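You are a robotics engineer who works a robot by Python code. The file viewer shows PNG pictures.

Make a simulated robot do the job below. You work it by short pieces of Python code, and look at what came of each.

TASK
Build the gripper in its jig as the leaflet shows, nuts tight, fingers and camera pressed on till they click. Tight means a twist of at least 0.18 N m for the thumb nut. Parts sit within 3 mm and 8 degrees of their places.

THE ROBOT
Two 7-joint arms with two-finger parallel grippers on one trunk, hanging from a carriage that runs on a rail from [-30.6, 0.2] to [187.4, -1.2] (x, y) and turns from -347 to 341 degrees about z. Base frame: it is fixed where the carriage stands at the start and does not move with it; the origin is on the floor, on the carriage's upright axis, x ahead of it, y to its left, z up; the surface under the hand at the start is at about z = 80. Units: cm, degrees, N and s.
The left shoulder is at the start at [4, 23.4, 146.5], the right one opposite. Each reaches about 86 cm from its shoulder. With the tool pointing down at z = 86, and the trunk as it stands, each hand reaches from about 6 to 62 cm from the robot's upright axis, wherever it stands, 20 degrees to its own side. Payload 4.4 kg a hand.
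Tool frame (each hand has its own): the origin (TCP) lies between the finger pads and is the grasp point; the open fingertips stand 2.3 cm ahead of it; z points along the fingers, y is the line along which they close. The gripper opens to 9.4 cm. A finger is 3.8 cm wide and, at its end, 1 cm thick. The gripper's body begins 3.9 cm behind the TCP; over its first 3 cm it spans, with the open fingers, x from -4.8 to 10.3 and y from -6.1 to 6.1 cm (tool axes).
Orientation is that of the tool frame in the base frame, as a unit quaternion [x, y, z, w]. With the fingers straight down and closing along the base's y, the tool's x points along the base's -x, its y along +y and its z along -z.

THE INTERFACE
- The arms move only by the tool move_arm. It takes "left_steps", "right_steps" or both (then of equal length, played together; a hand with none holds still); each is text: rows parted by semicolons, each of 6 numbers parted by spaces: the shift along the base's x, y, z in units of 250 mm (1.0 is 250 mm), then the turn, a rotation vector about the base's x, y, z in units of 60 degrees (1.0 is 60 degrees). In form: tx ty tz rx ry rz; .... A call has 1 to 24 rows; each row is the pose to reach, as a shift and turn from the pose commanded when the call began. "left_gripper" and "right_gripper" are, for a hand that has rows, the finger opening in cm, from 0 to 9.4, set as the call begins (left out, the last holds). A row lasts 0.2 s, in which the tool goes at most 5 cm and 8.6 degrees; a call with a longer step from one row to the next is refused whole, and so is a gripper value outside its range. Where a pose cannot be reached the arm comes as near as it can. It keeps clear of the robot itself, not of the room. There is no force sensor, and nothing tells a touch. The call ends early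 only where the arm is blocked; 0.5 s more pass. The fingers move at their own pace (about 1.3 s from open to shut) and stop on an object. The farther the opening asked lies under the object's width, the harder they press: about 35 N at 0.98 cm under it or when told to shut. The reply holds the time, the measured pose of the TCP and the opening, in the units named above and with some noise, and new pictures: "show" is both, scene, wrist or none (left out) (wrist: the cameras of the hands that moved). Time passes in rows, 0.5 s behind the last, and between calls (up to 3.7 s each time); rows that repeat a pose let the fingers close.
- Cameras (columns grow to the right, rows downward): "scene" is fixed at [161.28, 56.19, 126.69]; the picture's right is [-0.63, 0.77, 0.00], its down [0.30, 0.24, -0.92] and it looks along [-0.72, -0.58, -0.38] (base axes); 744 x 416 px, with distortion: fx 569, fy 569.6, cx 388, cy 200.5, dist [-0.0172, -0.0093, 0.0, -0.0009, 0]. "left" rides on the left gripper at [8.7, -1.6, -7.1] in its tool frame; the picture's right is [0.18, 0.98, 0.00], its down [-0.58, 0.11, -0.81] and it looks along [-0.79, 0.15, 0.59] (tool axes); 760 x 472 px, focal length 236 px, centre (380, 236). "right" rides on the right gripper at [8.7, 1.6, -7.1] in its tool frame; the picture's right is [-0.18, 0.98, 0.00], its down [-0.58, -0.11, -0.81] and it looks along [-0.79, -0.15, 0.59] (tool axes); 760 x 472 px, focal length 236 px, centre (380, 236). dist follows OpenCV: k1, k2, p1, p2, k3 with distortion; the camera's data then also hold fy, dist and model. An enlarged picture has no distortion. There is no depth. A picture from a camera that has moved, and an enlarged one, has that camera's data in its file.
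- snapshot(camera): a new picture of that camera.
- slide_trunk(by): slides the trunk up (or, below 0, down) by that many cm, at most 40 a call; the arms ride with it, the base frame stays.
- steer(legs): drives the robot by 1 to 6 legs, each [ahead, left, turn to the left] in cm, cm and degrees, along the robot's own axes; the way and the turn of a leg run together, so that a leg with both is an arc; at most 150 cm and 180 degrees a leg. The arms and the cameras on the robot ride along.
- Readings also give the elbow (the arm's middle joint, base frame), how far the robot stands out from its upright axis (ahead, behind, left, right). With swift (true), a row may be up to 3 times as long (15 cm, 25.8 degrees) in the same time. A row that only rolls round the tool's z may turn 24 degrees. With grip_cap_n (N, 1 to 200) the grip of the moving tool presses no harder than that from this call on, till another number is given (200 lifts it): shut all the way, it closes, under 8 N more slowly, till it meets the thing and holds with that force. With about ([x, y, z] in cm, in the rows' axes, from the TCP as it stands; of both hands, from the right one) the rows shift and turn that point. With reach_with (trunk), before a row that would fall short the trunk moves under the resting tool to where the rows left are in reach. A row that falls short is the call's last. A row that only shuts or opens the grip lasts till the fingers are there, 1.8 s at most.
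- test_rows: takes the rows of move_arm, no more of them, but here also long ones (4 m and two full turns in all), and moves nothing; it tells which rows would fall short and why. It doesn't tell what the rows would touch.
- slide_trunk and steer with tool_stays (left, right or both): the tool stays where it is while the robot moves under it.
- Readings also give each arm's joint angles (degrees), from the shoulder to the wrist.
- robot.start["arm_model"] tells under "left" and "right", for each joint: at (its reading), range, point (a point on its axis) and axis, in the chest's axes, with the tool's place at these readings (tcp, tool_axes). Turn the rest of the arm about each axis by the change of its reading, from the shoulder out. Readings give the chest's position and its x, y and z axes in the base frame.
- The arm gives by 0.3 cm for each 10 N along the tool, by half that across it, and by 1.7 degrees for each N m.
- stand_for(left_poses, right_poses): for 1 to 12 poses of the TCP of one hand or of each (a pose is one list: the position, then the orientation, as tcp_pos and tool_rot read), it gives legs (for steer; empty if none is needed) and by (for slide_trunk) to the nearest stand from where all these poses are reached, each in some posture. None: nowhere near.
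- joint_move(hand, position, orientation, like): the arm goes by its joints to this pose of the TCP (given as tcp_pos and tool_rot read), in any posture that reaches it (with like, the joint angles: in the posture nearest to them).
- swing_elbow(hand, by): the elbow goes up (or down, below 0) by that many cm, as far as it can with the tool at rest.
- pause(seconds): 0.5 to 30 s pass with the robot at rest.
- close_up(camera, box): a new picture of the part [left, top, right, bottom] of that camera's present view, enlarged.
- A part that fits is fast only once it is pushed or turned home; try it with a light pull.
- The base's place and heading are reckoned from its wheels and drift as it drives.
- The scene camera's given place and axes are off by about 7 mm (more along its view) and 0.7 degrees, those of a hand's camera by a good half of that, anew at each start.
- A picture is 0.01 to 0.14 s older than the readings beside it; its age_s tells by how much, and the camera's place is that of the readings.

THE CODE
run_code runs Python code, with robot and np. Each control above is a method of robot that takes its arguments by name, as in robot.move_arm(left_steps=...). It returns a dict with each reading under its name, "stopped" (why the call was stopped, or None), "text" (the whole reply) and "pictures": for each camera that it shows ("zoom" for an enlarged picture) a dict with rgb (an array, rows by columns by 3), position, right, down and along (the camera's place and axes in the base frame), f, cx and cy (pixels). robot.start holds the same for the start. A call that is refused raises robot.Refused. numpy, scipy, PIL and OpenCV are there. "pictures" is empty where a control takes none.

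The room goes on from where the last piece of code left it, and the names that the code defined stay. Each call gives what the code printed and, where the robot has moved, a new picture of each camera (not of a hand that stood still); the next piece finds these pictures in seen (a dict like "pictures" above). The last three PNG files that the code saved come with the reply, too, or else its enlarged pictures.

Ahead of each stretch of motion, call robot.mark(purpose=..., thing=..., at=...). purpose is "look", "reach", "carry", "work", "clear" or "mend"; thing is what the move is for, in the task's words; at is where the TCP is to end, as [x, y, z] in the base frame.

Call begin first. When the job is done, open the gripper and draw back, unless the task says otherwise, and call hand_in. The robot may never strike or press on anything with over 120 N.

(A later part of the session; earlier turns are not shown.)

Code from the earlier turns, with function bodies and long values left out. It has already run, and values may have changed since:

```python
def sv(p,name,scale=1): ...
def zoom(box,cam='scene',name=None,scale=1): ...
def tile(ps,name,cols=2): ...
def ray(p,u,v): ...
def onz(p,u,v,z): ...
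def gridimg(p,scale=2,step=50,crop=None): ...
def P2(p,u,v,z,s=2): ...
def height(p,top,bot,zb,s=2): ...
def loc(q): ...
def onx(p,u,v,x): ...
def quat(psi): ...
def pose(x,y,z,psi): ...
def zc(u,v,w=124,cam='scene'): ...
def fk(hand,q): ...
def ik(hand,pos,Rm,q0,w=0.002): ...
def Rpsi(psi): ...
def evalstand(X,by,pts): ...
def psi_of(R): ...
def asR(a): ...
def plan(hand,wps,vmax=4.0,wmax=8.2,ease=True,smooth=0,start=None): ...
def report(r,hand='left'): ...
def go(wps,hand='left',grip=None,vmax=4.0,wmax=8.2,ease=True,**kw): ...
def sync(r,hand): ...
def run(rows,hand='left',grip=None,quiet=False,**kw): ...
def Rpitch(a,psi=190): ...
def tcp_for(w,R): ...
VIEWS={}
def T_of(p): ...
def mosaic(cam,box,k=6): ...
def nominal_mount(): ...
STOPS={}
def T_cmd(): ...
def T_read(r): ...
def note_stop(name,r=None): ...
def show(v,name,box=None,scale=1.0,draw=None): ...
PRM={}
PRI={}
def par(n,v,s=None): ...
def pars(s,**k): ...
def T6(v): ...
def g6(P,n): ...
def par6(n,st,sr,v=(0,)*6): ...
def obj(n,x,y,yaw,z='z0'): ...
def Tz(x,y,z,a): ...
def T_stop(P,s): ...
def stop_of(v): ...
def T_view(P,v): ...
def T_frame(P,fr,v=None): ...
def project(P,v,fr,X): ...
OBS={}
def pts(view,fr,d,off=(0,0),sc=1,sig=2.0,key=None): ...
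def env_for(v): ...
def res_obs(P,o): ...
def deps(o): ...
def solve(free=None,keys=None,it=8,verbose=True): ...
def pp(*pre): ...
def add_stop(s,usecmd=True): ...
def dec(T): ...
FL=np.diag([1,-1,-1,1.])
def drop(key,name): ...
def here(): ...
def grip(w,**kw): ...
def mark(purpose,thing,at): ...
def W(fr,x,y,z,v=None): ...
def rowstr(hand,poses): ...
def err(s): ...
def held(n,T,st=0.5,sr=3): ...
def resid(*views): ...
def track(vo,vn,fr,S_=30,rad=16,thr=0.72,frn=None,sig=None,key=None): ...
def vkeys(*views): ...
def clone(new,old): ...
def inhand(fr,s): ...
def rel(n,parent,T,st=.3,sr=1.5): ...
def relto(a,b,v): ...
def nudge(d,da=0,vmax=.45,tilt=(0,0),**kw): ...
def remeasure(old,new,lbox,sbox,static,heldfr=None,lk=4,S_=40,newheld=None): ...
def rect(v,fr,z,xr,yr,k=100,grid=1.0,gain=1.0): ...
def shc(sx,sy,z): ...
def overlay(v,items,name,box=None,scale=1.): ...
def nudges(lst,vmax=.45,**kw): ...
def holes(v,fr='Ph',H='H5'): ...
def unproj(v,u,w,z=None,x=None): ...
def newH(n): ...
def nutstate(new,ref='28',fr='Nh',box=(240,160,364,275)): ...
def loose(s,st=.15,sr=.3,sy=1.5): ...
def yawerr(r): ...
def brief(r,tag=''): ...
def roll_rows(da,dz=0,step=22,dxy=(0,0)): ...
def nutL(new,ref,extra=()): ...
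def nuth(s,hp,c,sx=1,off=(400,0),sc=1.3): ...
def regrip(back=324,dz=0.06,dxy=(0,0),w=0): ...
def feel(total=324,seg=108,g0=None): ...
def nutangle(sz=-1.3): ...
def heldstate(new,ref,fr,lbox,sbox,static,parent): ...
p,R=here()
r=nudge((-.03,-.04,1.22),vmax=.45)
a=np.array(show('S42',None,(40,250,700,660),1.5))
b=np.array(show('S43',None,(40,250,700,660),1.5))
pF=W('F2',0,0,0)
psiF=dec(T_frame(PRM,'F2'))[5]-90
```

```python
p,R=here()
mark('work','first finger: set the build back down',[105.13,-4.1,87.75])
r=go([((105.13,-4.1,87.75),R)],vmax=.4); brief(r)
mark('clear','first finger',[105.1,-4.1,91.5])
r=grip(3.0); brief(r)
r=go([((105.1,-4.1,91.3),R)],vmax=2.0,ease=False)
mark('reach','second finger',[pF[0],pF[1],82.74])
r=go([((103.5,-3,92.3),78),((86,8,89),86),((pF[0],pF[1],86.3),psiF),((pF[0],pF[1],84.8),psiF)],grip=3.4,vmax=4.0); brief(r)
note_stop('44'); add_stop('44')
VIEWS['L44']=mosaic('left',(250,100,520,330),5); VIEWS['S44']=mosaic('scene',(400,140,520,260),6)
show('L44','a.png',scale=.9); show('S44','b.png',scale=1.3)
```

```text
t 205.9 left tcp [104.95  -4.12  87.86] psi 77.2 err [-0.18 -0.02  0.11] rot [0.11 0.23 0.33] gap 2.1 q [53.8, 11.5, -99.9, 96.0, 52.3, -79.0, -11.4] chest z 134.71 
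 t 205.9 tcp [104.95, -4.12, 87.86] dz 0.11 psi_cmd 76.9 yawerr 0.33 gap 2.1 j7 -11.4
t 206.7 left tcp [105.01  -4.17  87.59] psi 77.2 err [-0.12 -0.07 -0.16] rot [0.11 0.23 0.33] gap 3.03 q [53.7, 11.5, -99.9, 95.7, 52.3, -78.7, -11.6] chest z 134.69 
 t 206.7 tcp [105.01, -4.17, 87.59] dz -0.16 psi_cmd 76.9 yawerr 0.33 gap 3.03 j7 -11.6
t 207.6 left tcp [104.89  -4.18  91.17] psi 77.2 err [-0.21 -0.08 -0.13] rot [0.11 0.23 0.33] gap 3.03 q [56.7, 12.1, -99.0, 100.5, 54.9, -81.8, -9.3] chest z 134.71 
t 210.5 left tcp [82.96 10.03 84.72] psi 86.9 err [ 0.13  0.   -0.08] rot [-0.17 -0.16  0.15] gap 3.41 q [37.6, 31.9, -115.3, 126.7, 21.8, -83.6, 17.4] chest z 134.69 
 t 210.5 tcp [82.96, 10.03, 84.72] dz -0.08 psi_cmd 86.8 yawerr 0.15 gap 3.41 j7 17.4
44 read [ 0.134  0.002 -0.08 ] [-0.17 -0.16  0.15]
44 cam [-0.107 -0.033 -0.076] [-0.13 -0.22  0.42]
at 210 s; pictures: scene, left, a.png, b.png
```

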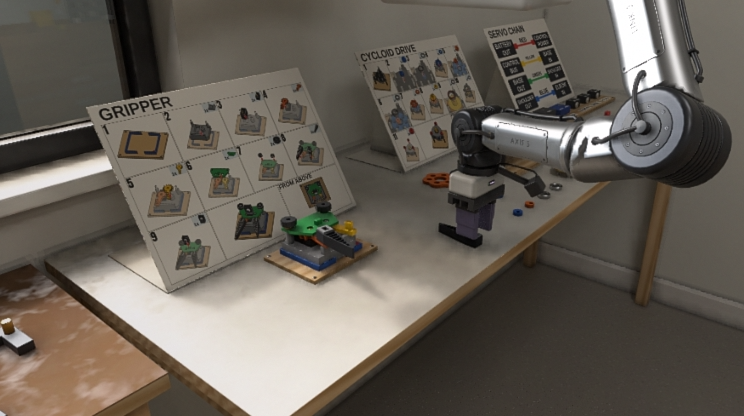

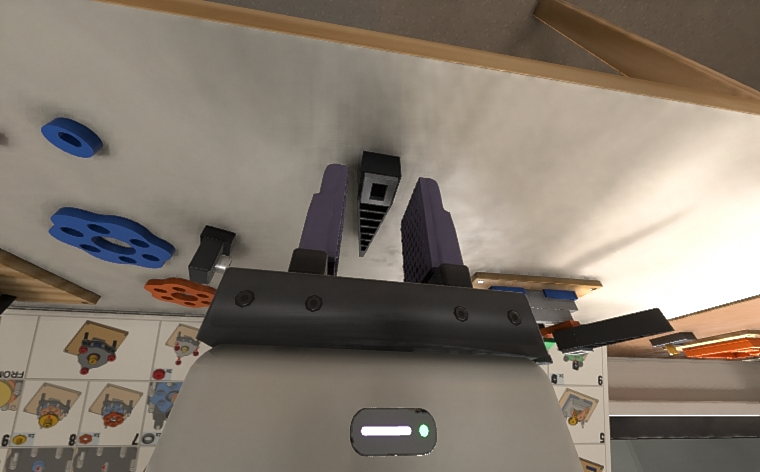

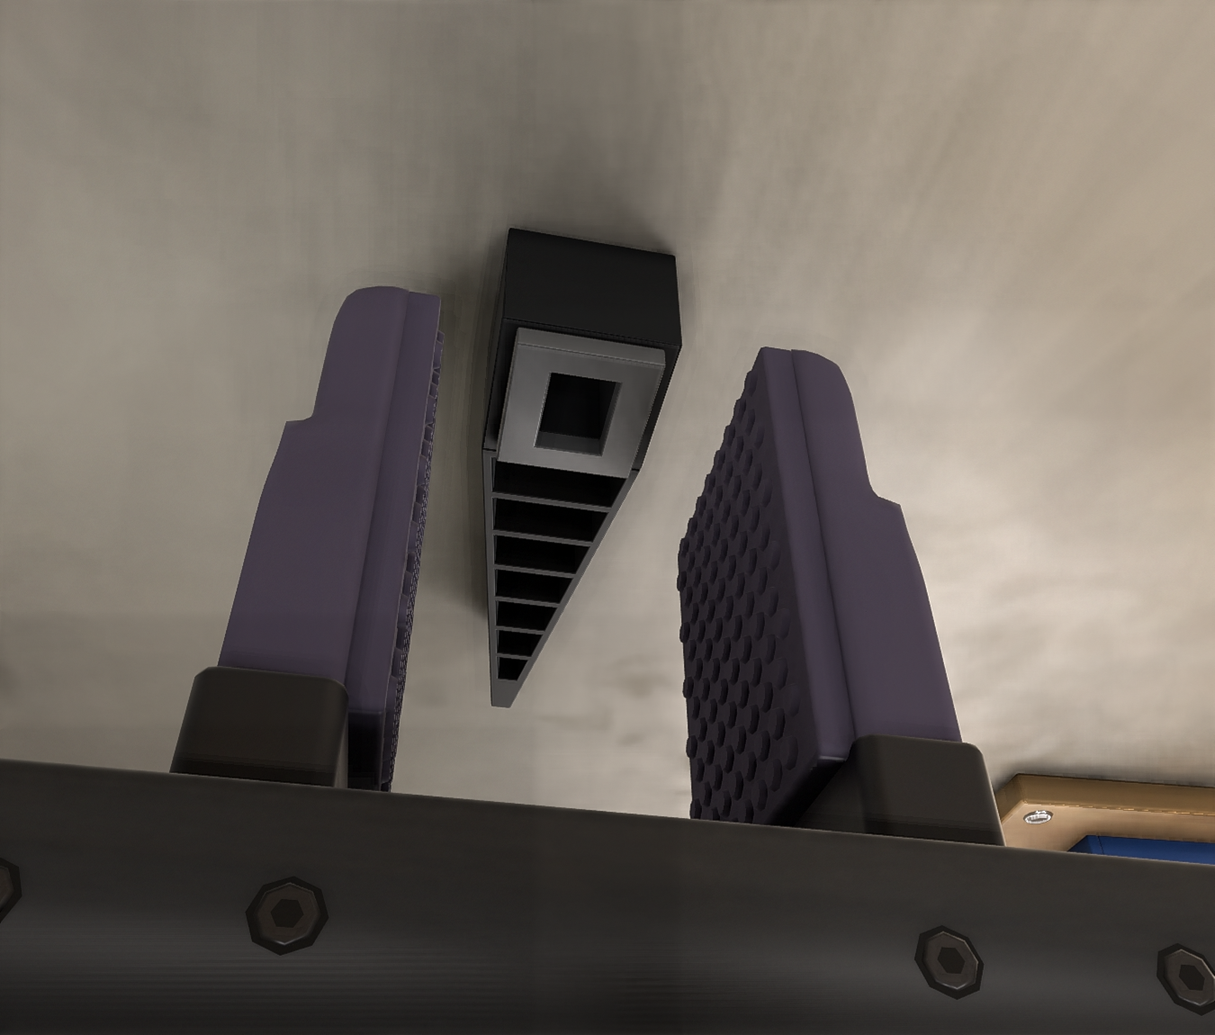

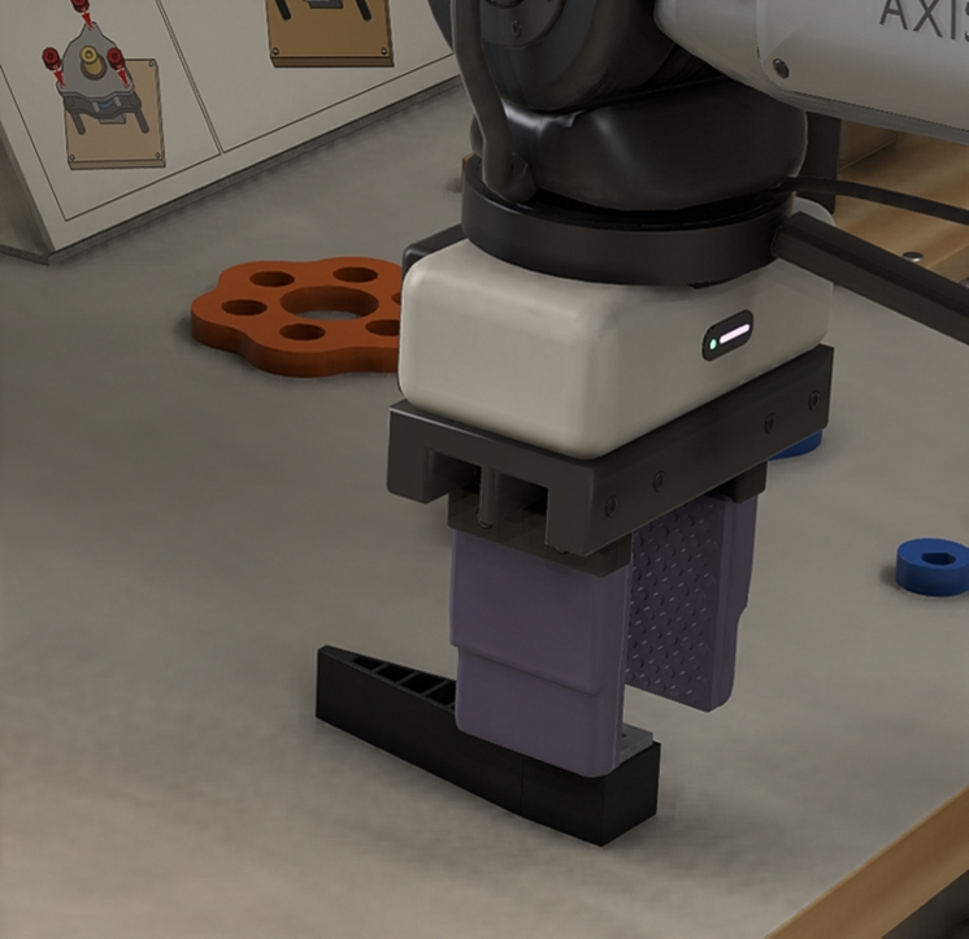

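```python
VIEWS['SJ44']=mosaic('scene',(255,185,385,290),6)
def ov(v,fr,names,col=(0,255,0)):
    def d(dr,f):
        X=np.array(eval('['+','.join('('+k+')' for k in names)+']',env_for(v),PRM),float)
        for uv in project(PRM,v,fr,X):
            x,y=f(uv); dr.ellipse([x-2,y-2,x+2,y+2],outline=col)
    return d
nm=['-fgx,fgy,fgz','fgx,fgy,fgz','fgx,-fgy,fgz','-fgx,-fgy,fgz','-fhx,fhy,fgz','fhx,fhy,fgz','fhx,-fhy,fgz','-fhx,-fhy,fgz','ftw,fL,fh','-ftw,fL,fh','fbw,-fbl,0','-fbw,-fbl,0','fbw,-fbl,fh','-fbw,-fbl,fh']
show('L44','a.png',(480,230,820,810),2,ov('L44','F2',nm))
show('SJ44','b.png',scale=1.5)
show('S44','c.png',(220,330,680,680),2.5,ov('S44','F2',nm+['-ftw,fL,0']))
```

```text
at 210 s; pictures: a.png, b.png, c.png
```

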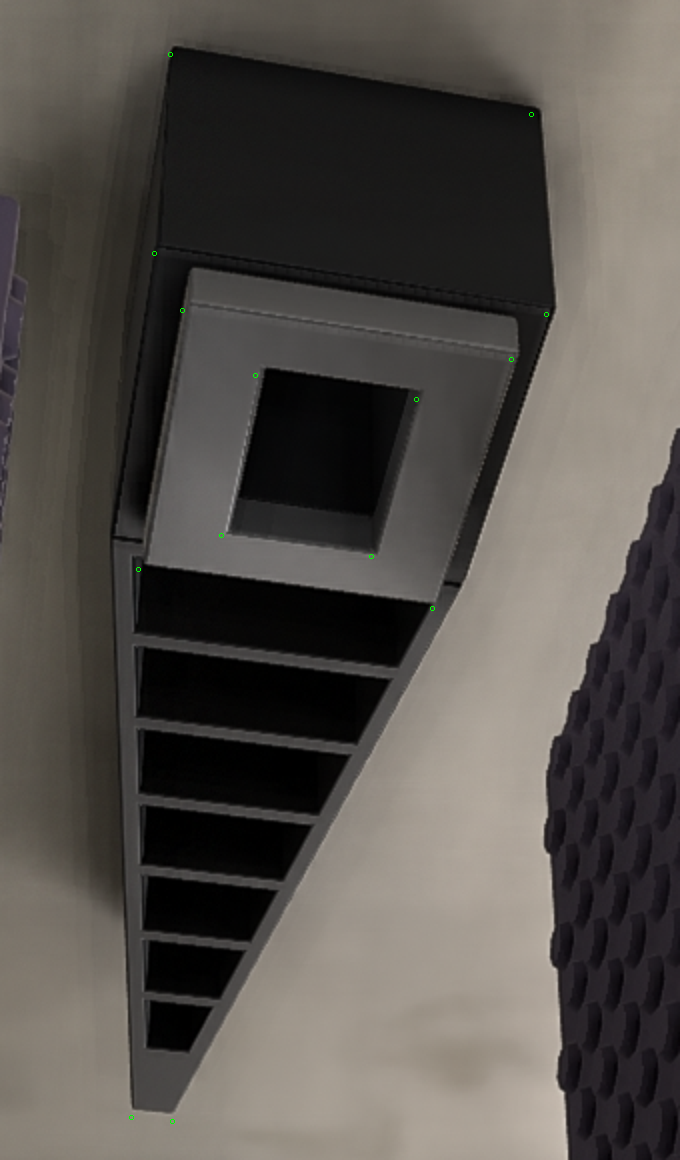

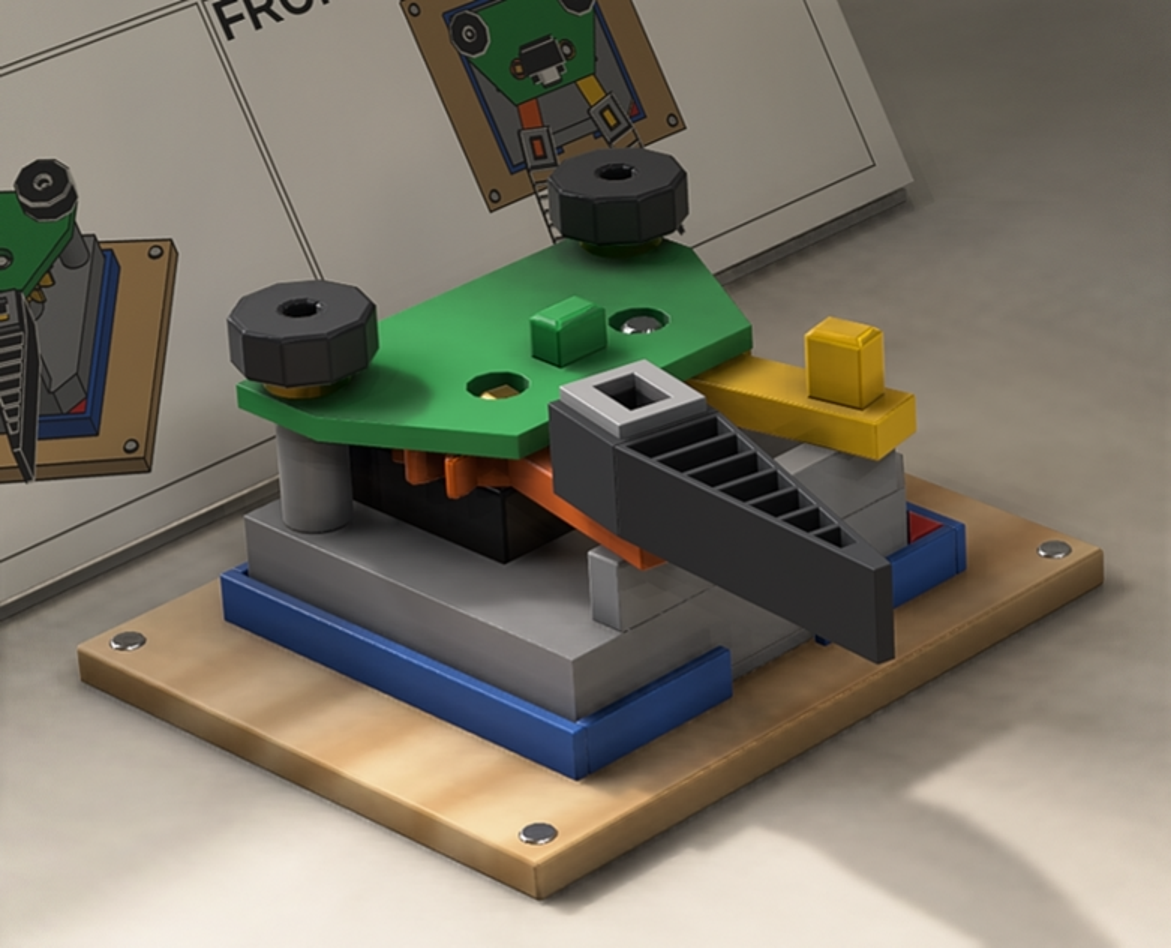

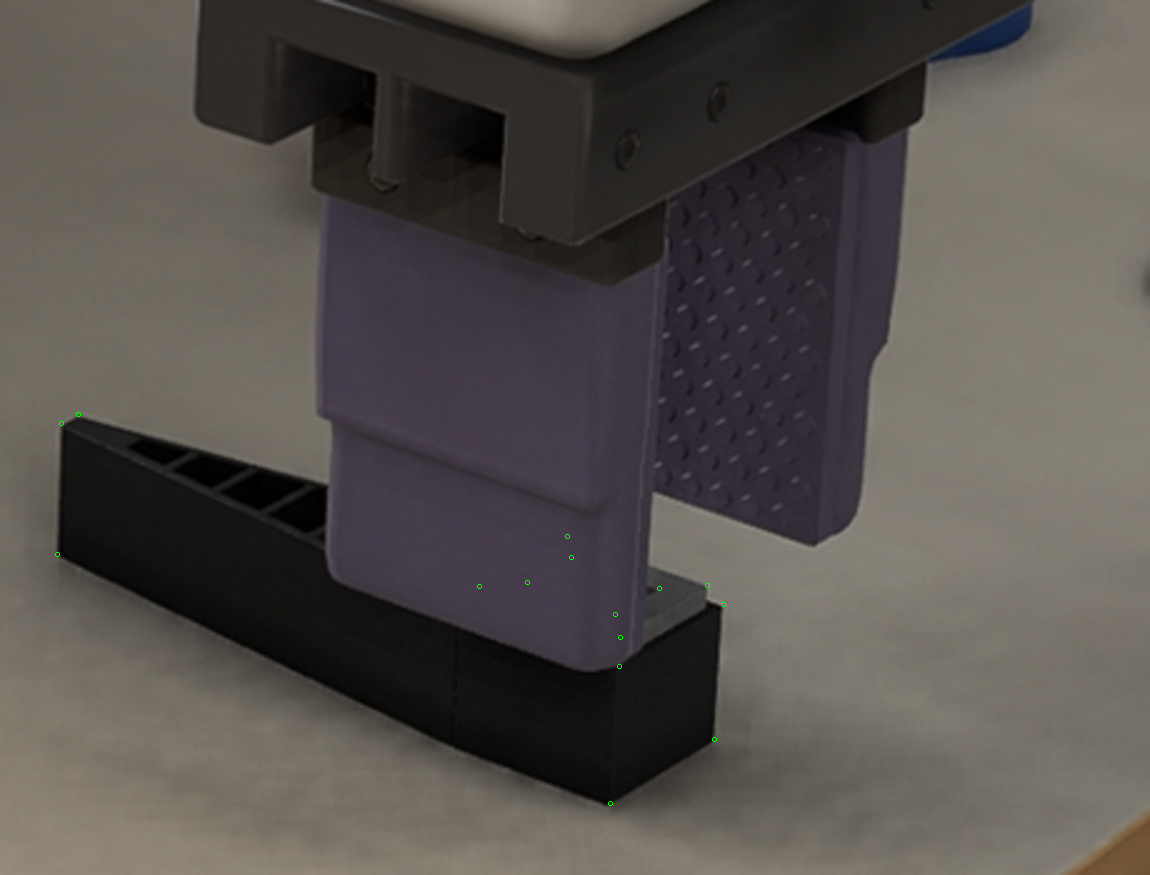

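```python
pts('L44','F2',{'fgx,-fgy,fgz':(188,304),'-fgx,-fgy,fgz':(518,352),'-fgx,fgy,fgz':(438,603),'fgx,fgy,fgz':(144,563),'fhx,-fhy,fgz':(262,367),'-fhx,-fhy,fgz':(423,390),'-fhx,fhy,fgz':(378,552),'fhx,fhy,fgz':(228,532),'ftw,fL,fh':(133,1109),'-ftw,fL,fh':(173,1113),'fbw,-fbl,0':(173,46),'-fbw,-fbl,0':(540,107),'fbw,-fbl,fh':(158,246),'-fbw,-fbl,fh':(555,308)},off=(480,230),sc=2,sig=1.5)
pts('S44','F2',{'ftw,fL,fh':(80,416),'-ftw,fL,fh':(62,425),'-ftw,fL,0':(58,556),'-fbw,-fbl,0':(611,804),'fbw,-fbl,0':(714,741),'fbw,-fbl,fh':(722,606),'fgx,-fgy,fgz':(707,587)},off=(220,330),sc=2.5,sig=1.2)
print(OBS[('S39','tool','p')]['names'])
track('S39','S44','tool',S_=20)
VIEWS['SJ44']['stop']='44'
newH('H9'); 
TY=np.linalg.inv(T_frame(PRM,'H8'))@T_frame(PRM,'Y2'); print(dec(TY))
rel('Y3','H9',TY,.03,2); PRI['Y3_3']=(0,.2); PRI['Y3_4']=(0,.2)
rel('P3','H9',Tz(0,0,4.45,0),.05,.5); PRI['P3_3']=(0,.1); PRI['P3_4']=(0,.1)
for k,o in OBS.items():
    if o['fr'] in('P2','P1','H8','Y2','J') and o['view'] in ('S33','S36','S37','S38','S39','L39','S34','S35'): print(k,o['names'] if o['kind']=='p' else 'edges')
def multi(*ds):
    def d(dr,f):
        for q in ds: q(dr,f)
    return d
nY=['gw,gL,gH','-gw,gL,gH','gw,gL,0','-gw,gL,0','gpw,gpy0,gH','gpw,gpy1,gH','-gpw,gpy1,gH','gpw,gpy0,gpz','gpw,gpy1,gpz','-gpw,gpy1,gpz']
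nH=['hW,hD,hH','hW,-hD,hH']
nJ=['jsx,jsy,jsz','-jsx,jsy,jsz','jsx,-jsy,jsz','jbx,jby,jB','jW,jD,jH','jW,-jD,jH','-jW,jD,jH']
nP=['ppx,ppy0,pT','ppx,ppy1,pT','-ppx,ppy1,pT','pfx,pfy,pT','-pfx,pfy,pT','pmx,pmy,pT','pbx,pby,pT','-pmx,pmy,pT']
show('SJ44','b.png',(120,80,680,540),2.4,multi(ov('SJ44','Y3',nY),ov('SJ44','H9',nH),ov('SJ44','J',nJ),ov('SJ44','P3',nP,(255,0,0))))
```

```text
['td,te2,tg', 'td,te1,tg', 'td,-te1,tg', 'td,-te2,tg']
track S39 S44 tool 2 of 4
[-1.792 -0.376  3.59   0.045 -0.106 11.315]
('S34', 'H8', 'p') ['hW,hD,hH', 'hW,-hD,hH', '-hsx,hsy,hsz', 'hix,hiy,hiz']
('S35', 'H8', 'p') ['hW,hD,hH', 'hW,-hD,hH', '-hsx,hsy,hsz']
('S38', 'Y2', 'p') ['gw,gL,gH', 'gw,gL,0', '-gw,gL,gH', '-gw,gL,0', 'gpw,gpy1,gH', 'gpw,gpy0,gH']
('L39', 'J', 'p') ['-jsx,jsy,jsz', 'jsx,jsy,jsz', '-jsx,-jsy,jsz', '-jbx,jby,jB', 'jbx,jby,jB', '-jW,jD,jH', '-jW,jD,jB']
('L39', 'Y2', 'p') ['-gw,gL,0', 'gw,gL,0', '-gw,gL,gH', 'gw,gL,gH', '-gpw,gpy1,gH', 'gpw,gpy1,gH', 'gpw,gpy0,gH']
at 210 s; pictures: b.png
```

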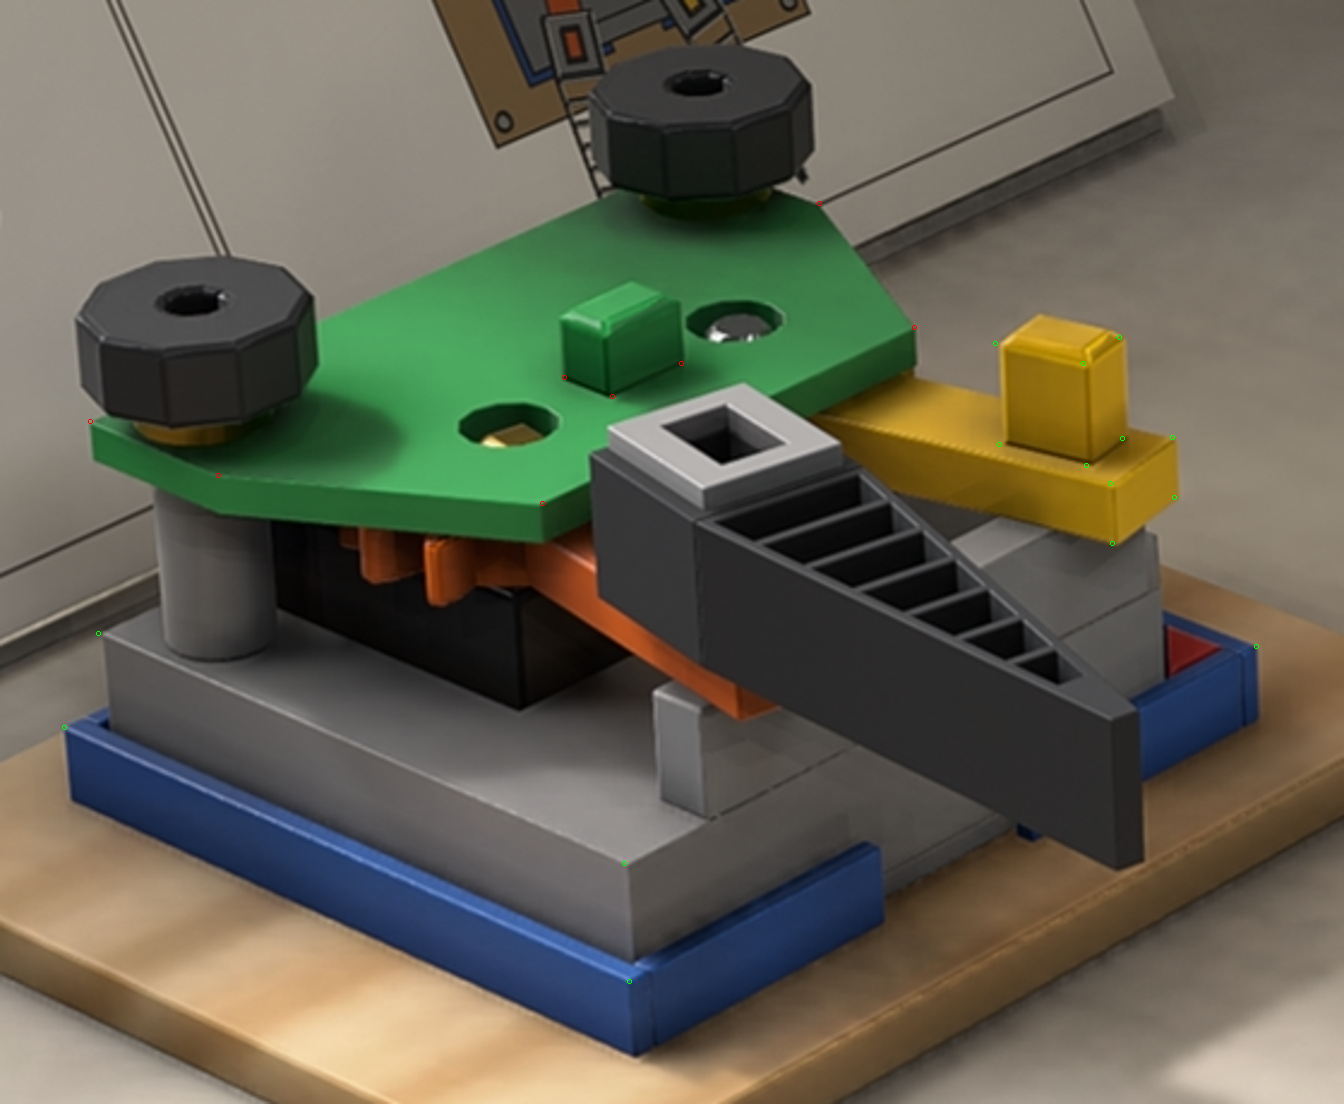

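```python
o=(120,80)
pts('SJ44','Y3',{'gw,gL,gH':(1114,483),'-gw,gL,gH':(1176,437),'gw,gL,0':(1116,543),'-gw,gL,0':(1178,497),'gpw,gpy0,gH':(1004,442),'gpw,gpy1,gH':(1091,462),'-gpw,gpy1,gH':(1127,437)},off=o,sc=2.4,sig=1.2)
pts('SJ44','H9',{'hW,hD,hH':(628,864),'hW,-hD,hH':(103,634)},off=o,sc=2.4,sig=1.2)
pts('SJ44','P3',{'ppx,ppy0,pT':(564,377),'ppx,ppy1,pT':(611,396),'-ppx,ppy1,pT':(683,364),'pfx,pfy,pT':(542,504),'-pfx,pfy,pT':(915,328),'pmx,pmy,pT':(219,476),'pbx,pby,pT':(92,423)},off=o,sc=2.4,sig=1.2)
pts('S44','tool',{'td,te2,tg':(627,150),'td,te1,tg':(718,101)},off=(220,330),sc=2.5,sig=1.2,key=('S44','tool','q')) if False else None
print(OBS[('S44','tool','p')]['names'])
solve(free=['st44','F2','H9','Y3','P3'],keys=vkeys('L44','S44','SJ44')+[('S22','F2','p')]); e44,a44=err('44')
print(dec(T_frame(PRM,'F2'))); inhand('F2','44'); relto('J','H9','L44'); relto('H9','Y3','L44'); relto('H9','P3','L44')
pY=W('Y3',0,4.488,0.75); aY=dec(T_frame(PRM,'Y3'))[5]; print(pY,aY)
```

```text
['td,te2,tg', 'td,te1,tg']
L44 F2 p rms 0.88 med 0.46 []
S44 F2 p rms 0.40 med 0.38 []
S44 tool p rms 2.93 med 2.85 [('td,te2,tg', [-4.0, 1.0]), ('td,te1,tg', [2.0, -4.0])]
SJ44 Y3 p rms 0.35 med 0.21 []
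SJ44 H9 p rms 0.30 med 0.14 []
SJ44 P3 p rms 0.31 med 0.26 []
S22 F2 p rms 0.59 med 0.25 []
44 true [82.816  9.98  84.763] psi 86.98 true-cmd [-0.011 -0.048 -0.037] [-0.16 -0.13  0.21]
[ 82.834  10.031  79.988   0.      0.    176.679]
F2 in hand [ 0.064 -0.004 -4.775 -0.009 -0.232 89.701]
H9 in J [-0.022  0.026  0.805  0.001  0.002  0.021]
Y3 in H9 [-1.797 -0.375  3.595  0.047 -0.123 11.401]
P3 in H9 [ 0.022 -0.018  4.443  0.003  0.008 -0.017]
[99.653 -4.078 85.14 ] 11.033
at 210 s; pictures: none, as the robot has not moved
```

```python
OBS.pop(('S44','tool','p'))
pF=W('F2',0,0,0)
tg_=np.array([pF[0]+.01,pF[1]+.04,82.74])
mark('reach','second finger',tg_)
r=go([(tg_,86.5)],vmax=1.0); brief(r)
r=grip(0); brief(r)
assert 1.9<r['left_finger_gap']<2.3
psiY=aY-90
rows=plan('left',[(tg_+[0,0,3],86.5),((85.5,8,89.5),50),((92,2,92),-20),((pY[0]-1,pY[1]+.6,91.8),-74),((pY[0],pY[1],91),psiY),((pY[0],pY[1],89.85),psiY)],vmax=2.6,wmax=13)
print(len(rows)); t=robot.test_rows(left_steps=rowstr('left',rows[:24])); print(t['text'] if isinstance(t,dict) else t)
```

```text
t 211.5 left tcp [82.81 10.04 82.7 ] psi 86.5 err [-0.03 -0.03 -0.04] rot [-0.08 -0.08  0.01] gap 3.41 q [37.5, 31.3, -116.7, 123.2, 21.2, -80.4, 17.1] chest z 134.49 
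 t 211.5 tcp [82.81, 10.04, 82.7] dz -0.04 psi_cmd 86.5 yawerr 0.01 gap 3.41 j7 17.1
t 212.3 left tcp [82.81 10.05 82.71] psi 86.5 err [-0.03 -0.02 -0.03] rot [-0.08 -0.08  0.01] gap 2.13 q [37.4, 31.3, -116.7, 123.2, 21.1, -80.4, 17.1] chest z 134.49 
 t 212.3 tcp [82.81, 10.05, 82.71] dz -0.03 psi_cmd 86.5 yawerr 0.01 gap 2.13 j7 17.1
16
every row is in reach
at 212 s; pictures: scene, left
```

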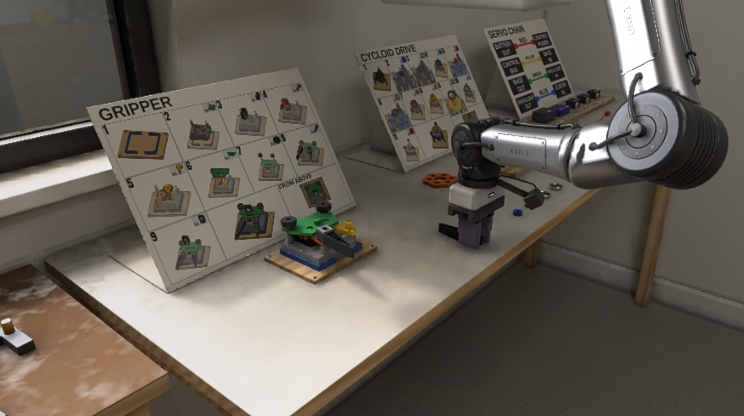

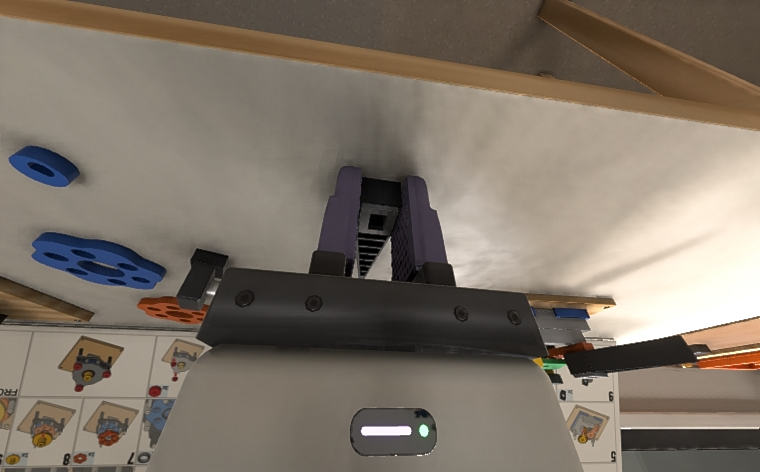

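```python
print('plate front',W('P3',-PRM['pfx'],PRM['pfy'],0).round(2),W('P3',-PRM['pmx'],PRM['pmy'],0).round(2))
rows=plan('left',[(tg_+[0,0,3],86.5),((85.5,8,89.5),50),((92,2,92),-20),((pY[0]-1,pY[1]+.6,91.8),-74),((pY[0],pY[1],91),psiY),((pY[0],pY[1],89.85),psiY)],vmax=2.2,wmax=11)
mark('carry','second finger',[pY[0],pY[1],87.8])
r=run(rows,swift=True); brief(r)
note_stop('45'); add_stop('45'); loose('45')
VIEWS['L45']=mosaic('left',(170,0,590,330),4); VIEWS['S45']=mosaic('scene',(262,150,400,290),6)
held('Gh',FL@Tz(0,0,-2.7,90))
show('L45','a.png',scale=.8); show('S45','b.png',scale=1.4)
```

```text
plate front [99.36 -6.72 85.24] [ 97.52 -10.09  85.24]
t 216.5 left tcp [99.64 -4.24 89.91] psi -78.6 err [-0.01 -0.16  0.06] rot [ 0.02 -0.16  0.32] gap 2.1 q [80.4, -2.3, -132.5, 106.1, 64.8, -54.0, -138.2] chest z 134.58 
 t 216.5 tcp [99.64, -4.24, 89.91] dz 0.06 psi_cmd -79.0 yawerr 0.32 gap 2.1 j7 -138.2
45 read [-0.013 -0.162  0.06 ] [ 0.02 -0.16  0.32]
45 cam [-0.024 -0.058  0.016] [-0.04 -0.14  0.35]
at 217 s; pictures: scene, left, a.png, b.png
```

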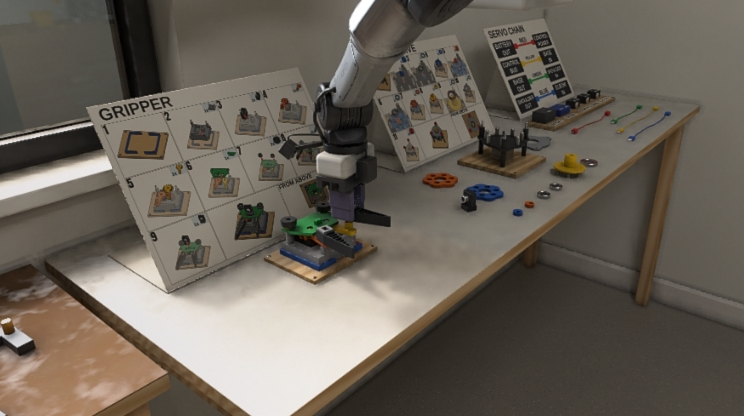

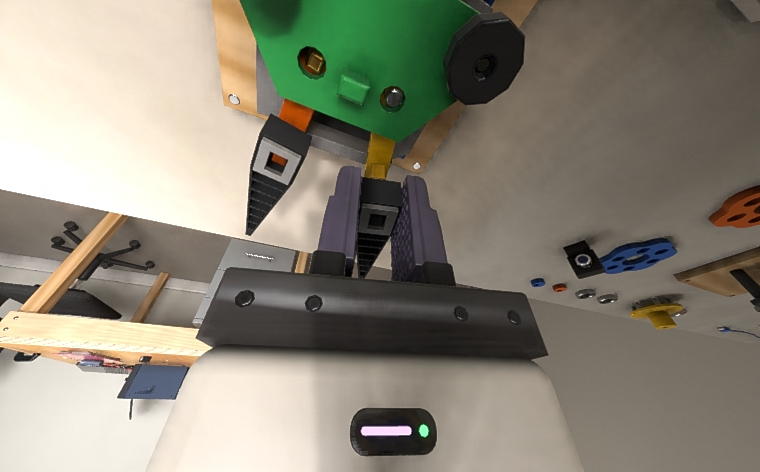

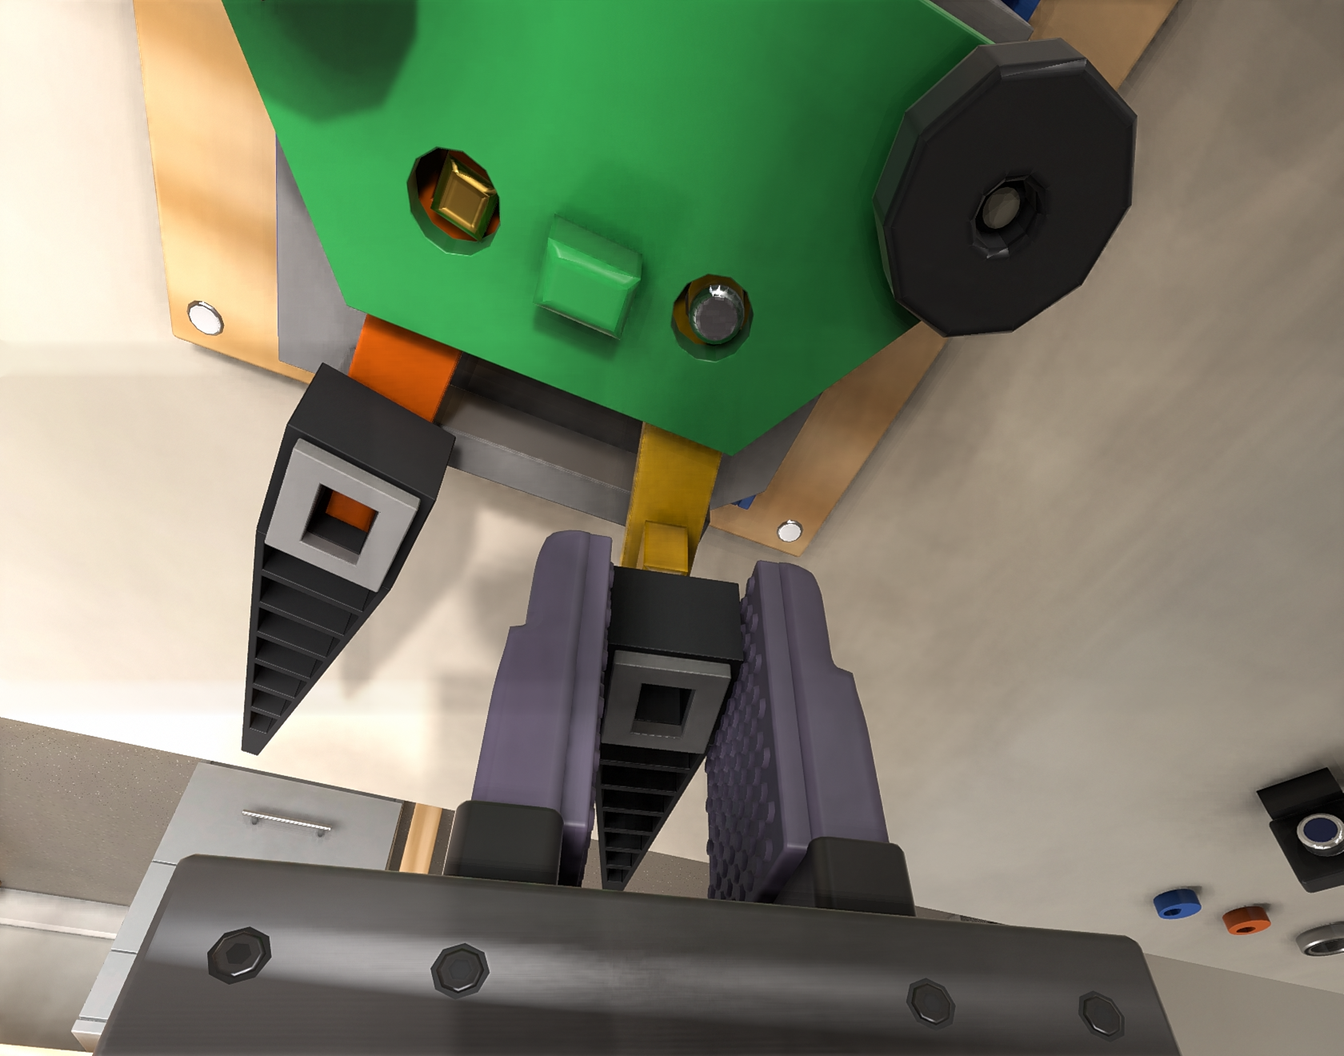

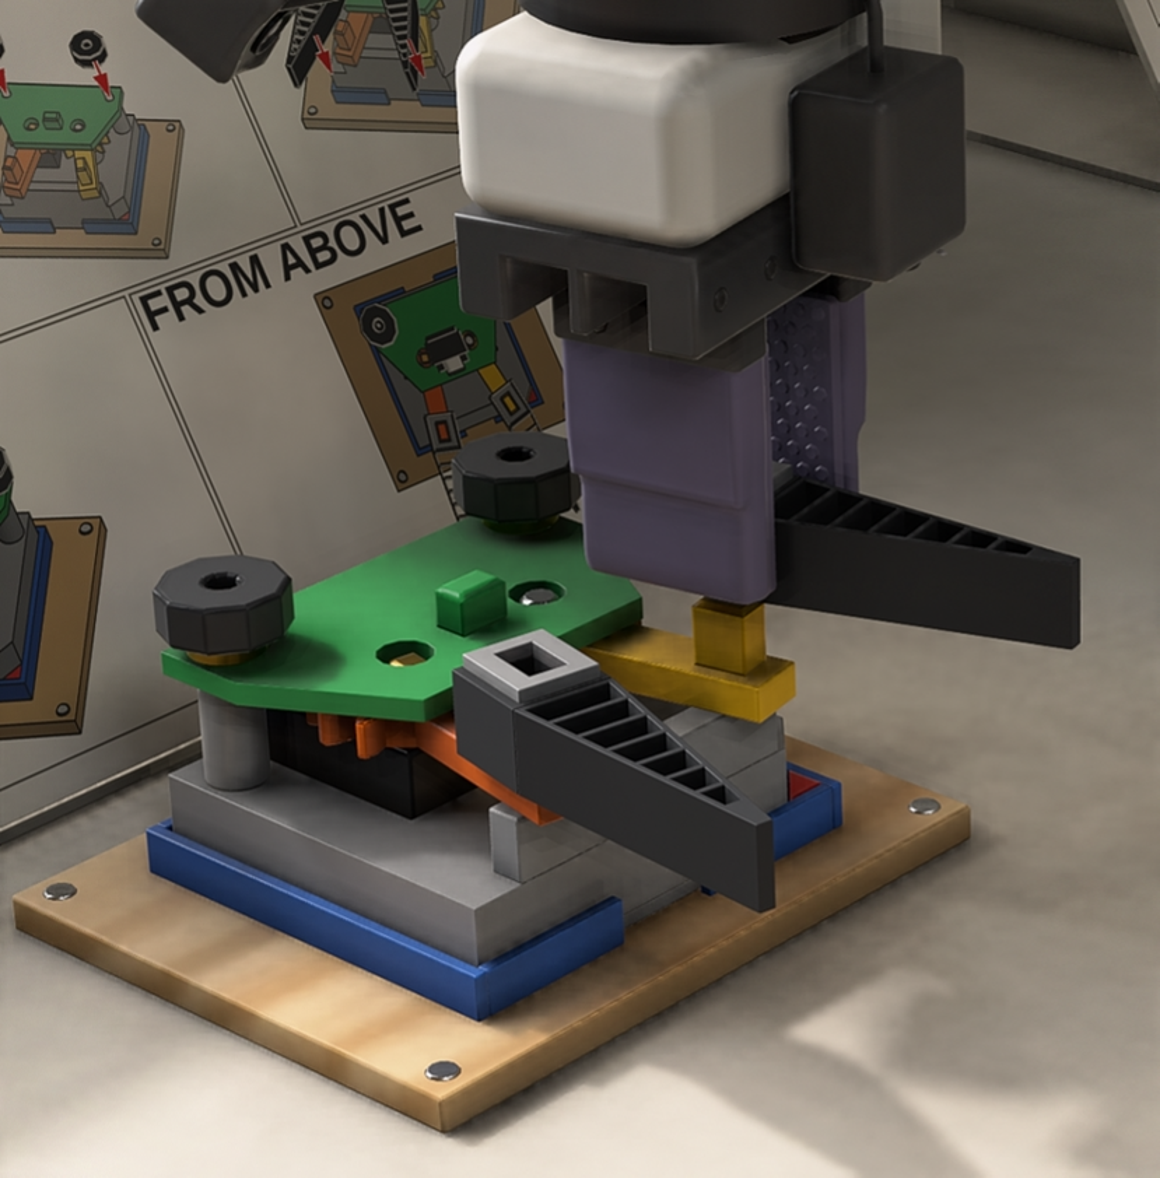

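```python
nG=['-fgx,fgy,fgz','fgx,fgy,fgz','fgx,-fgy,fgz','-fgx,-fgy,fgz','-fhx,fhy,fgz','fhx,fhy,fgz','fhx,-fhy,fgz','-fhx,-fhy,fgz','fbw,-fbl,0','-fbw,-fbl,0','ftw,fL,fh','-ftw,fL,fh','ftw,fL,0','-ftw,fL,0']
nY2=['gpw,gpy0,gH','-gpw,gpy0,gH','gpw,gpy0,gpz','-gpw,gpy0,gpz']
show('L45','a.png',(700,500,1020,980),2.5,multi(ov('L45','Gh',nG,(255,0,0)),ov('L45','Y3',nY2),ov('L45','P3',nP),ov('L45','J',nJ)))
show('S45','b.png',(400,130,800,540),2.8,multi(ov('S45','Gh',nG,(255,0,0)),ov('S45','Y3',nY),ov('S45','tool',['-td,te1,tg','-td,te2,tg','-td,-te1,tg','-td,-te2,tg'])))
show('L45','c.png',(180,150,1060,960),1.4,multi(ov('L45','P3',nP+['-ppx,ppy0,pT']),ov('L45','J',nJ+['-jbx,jby,jB']),ov('L45','H9',nH)))
```

```text
at 217 s; pictures: a.png, b.png, c.png
```

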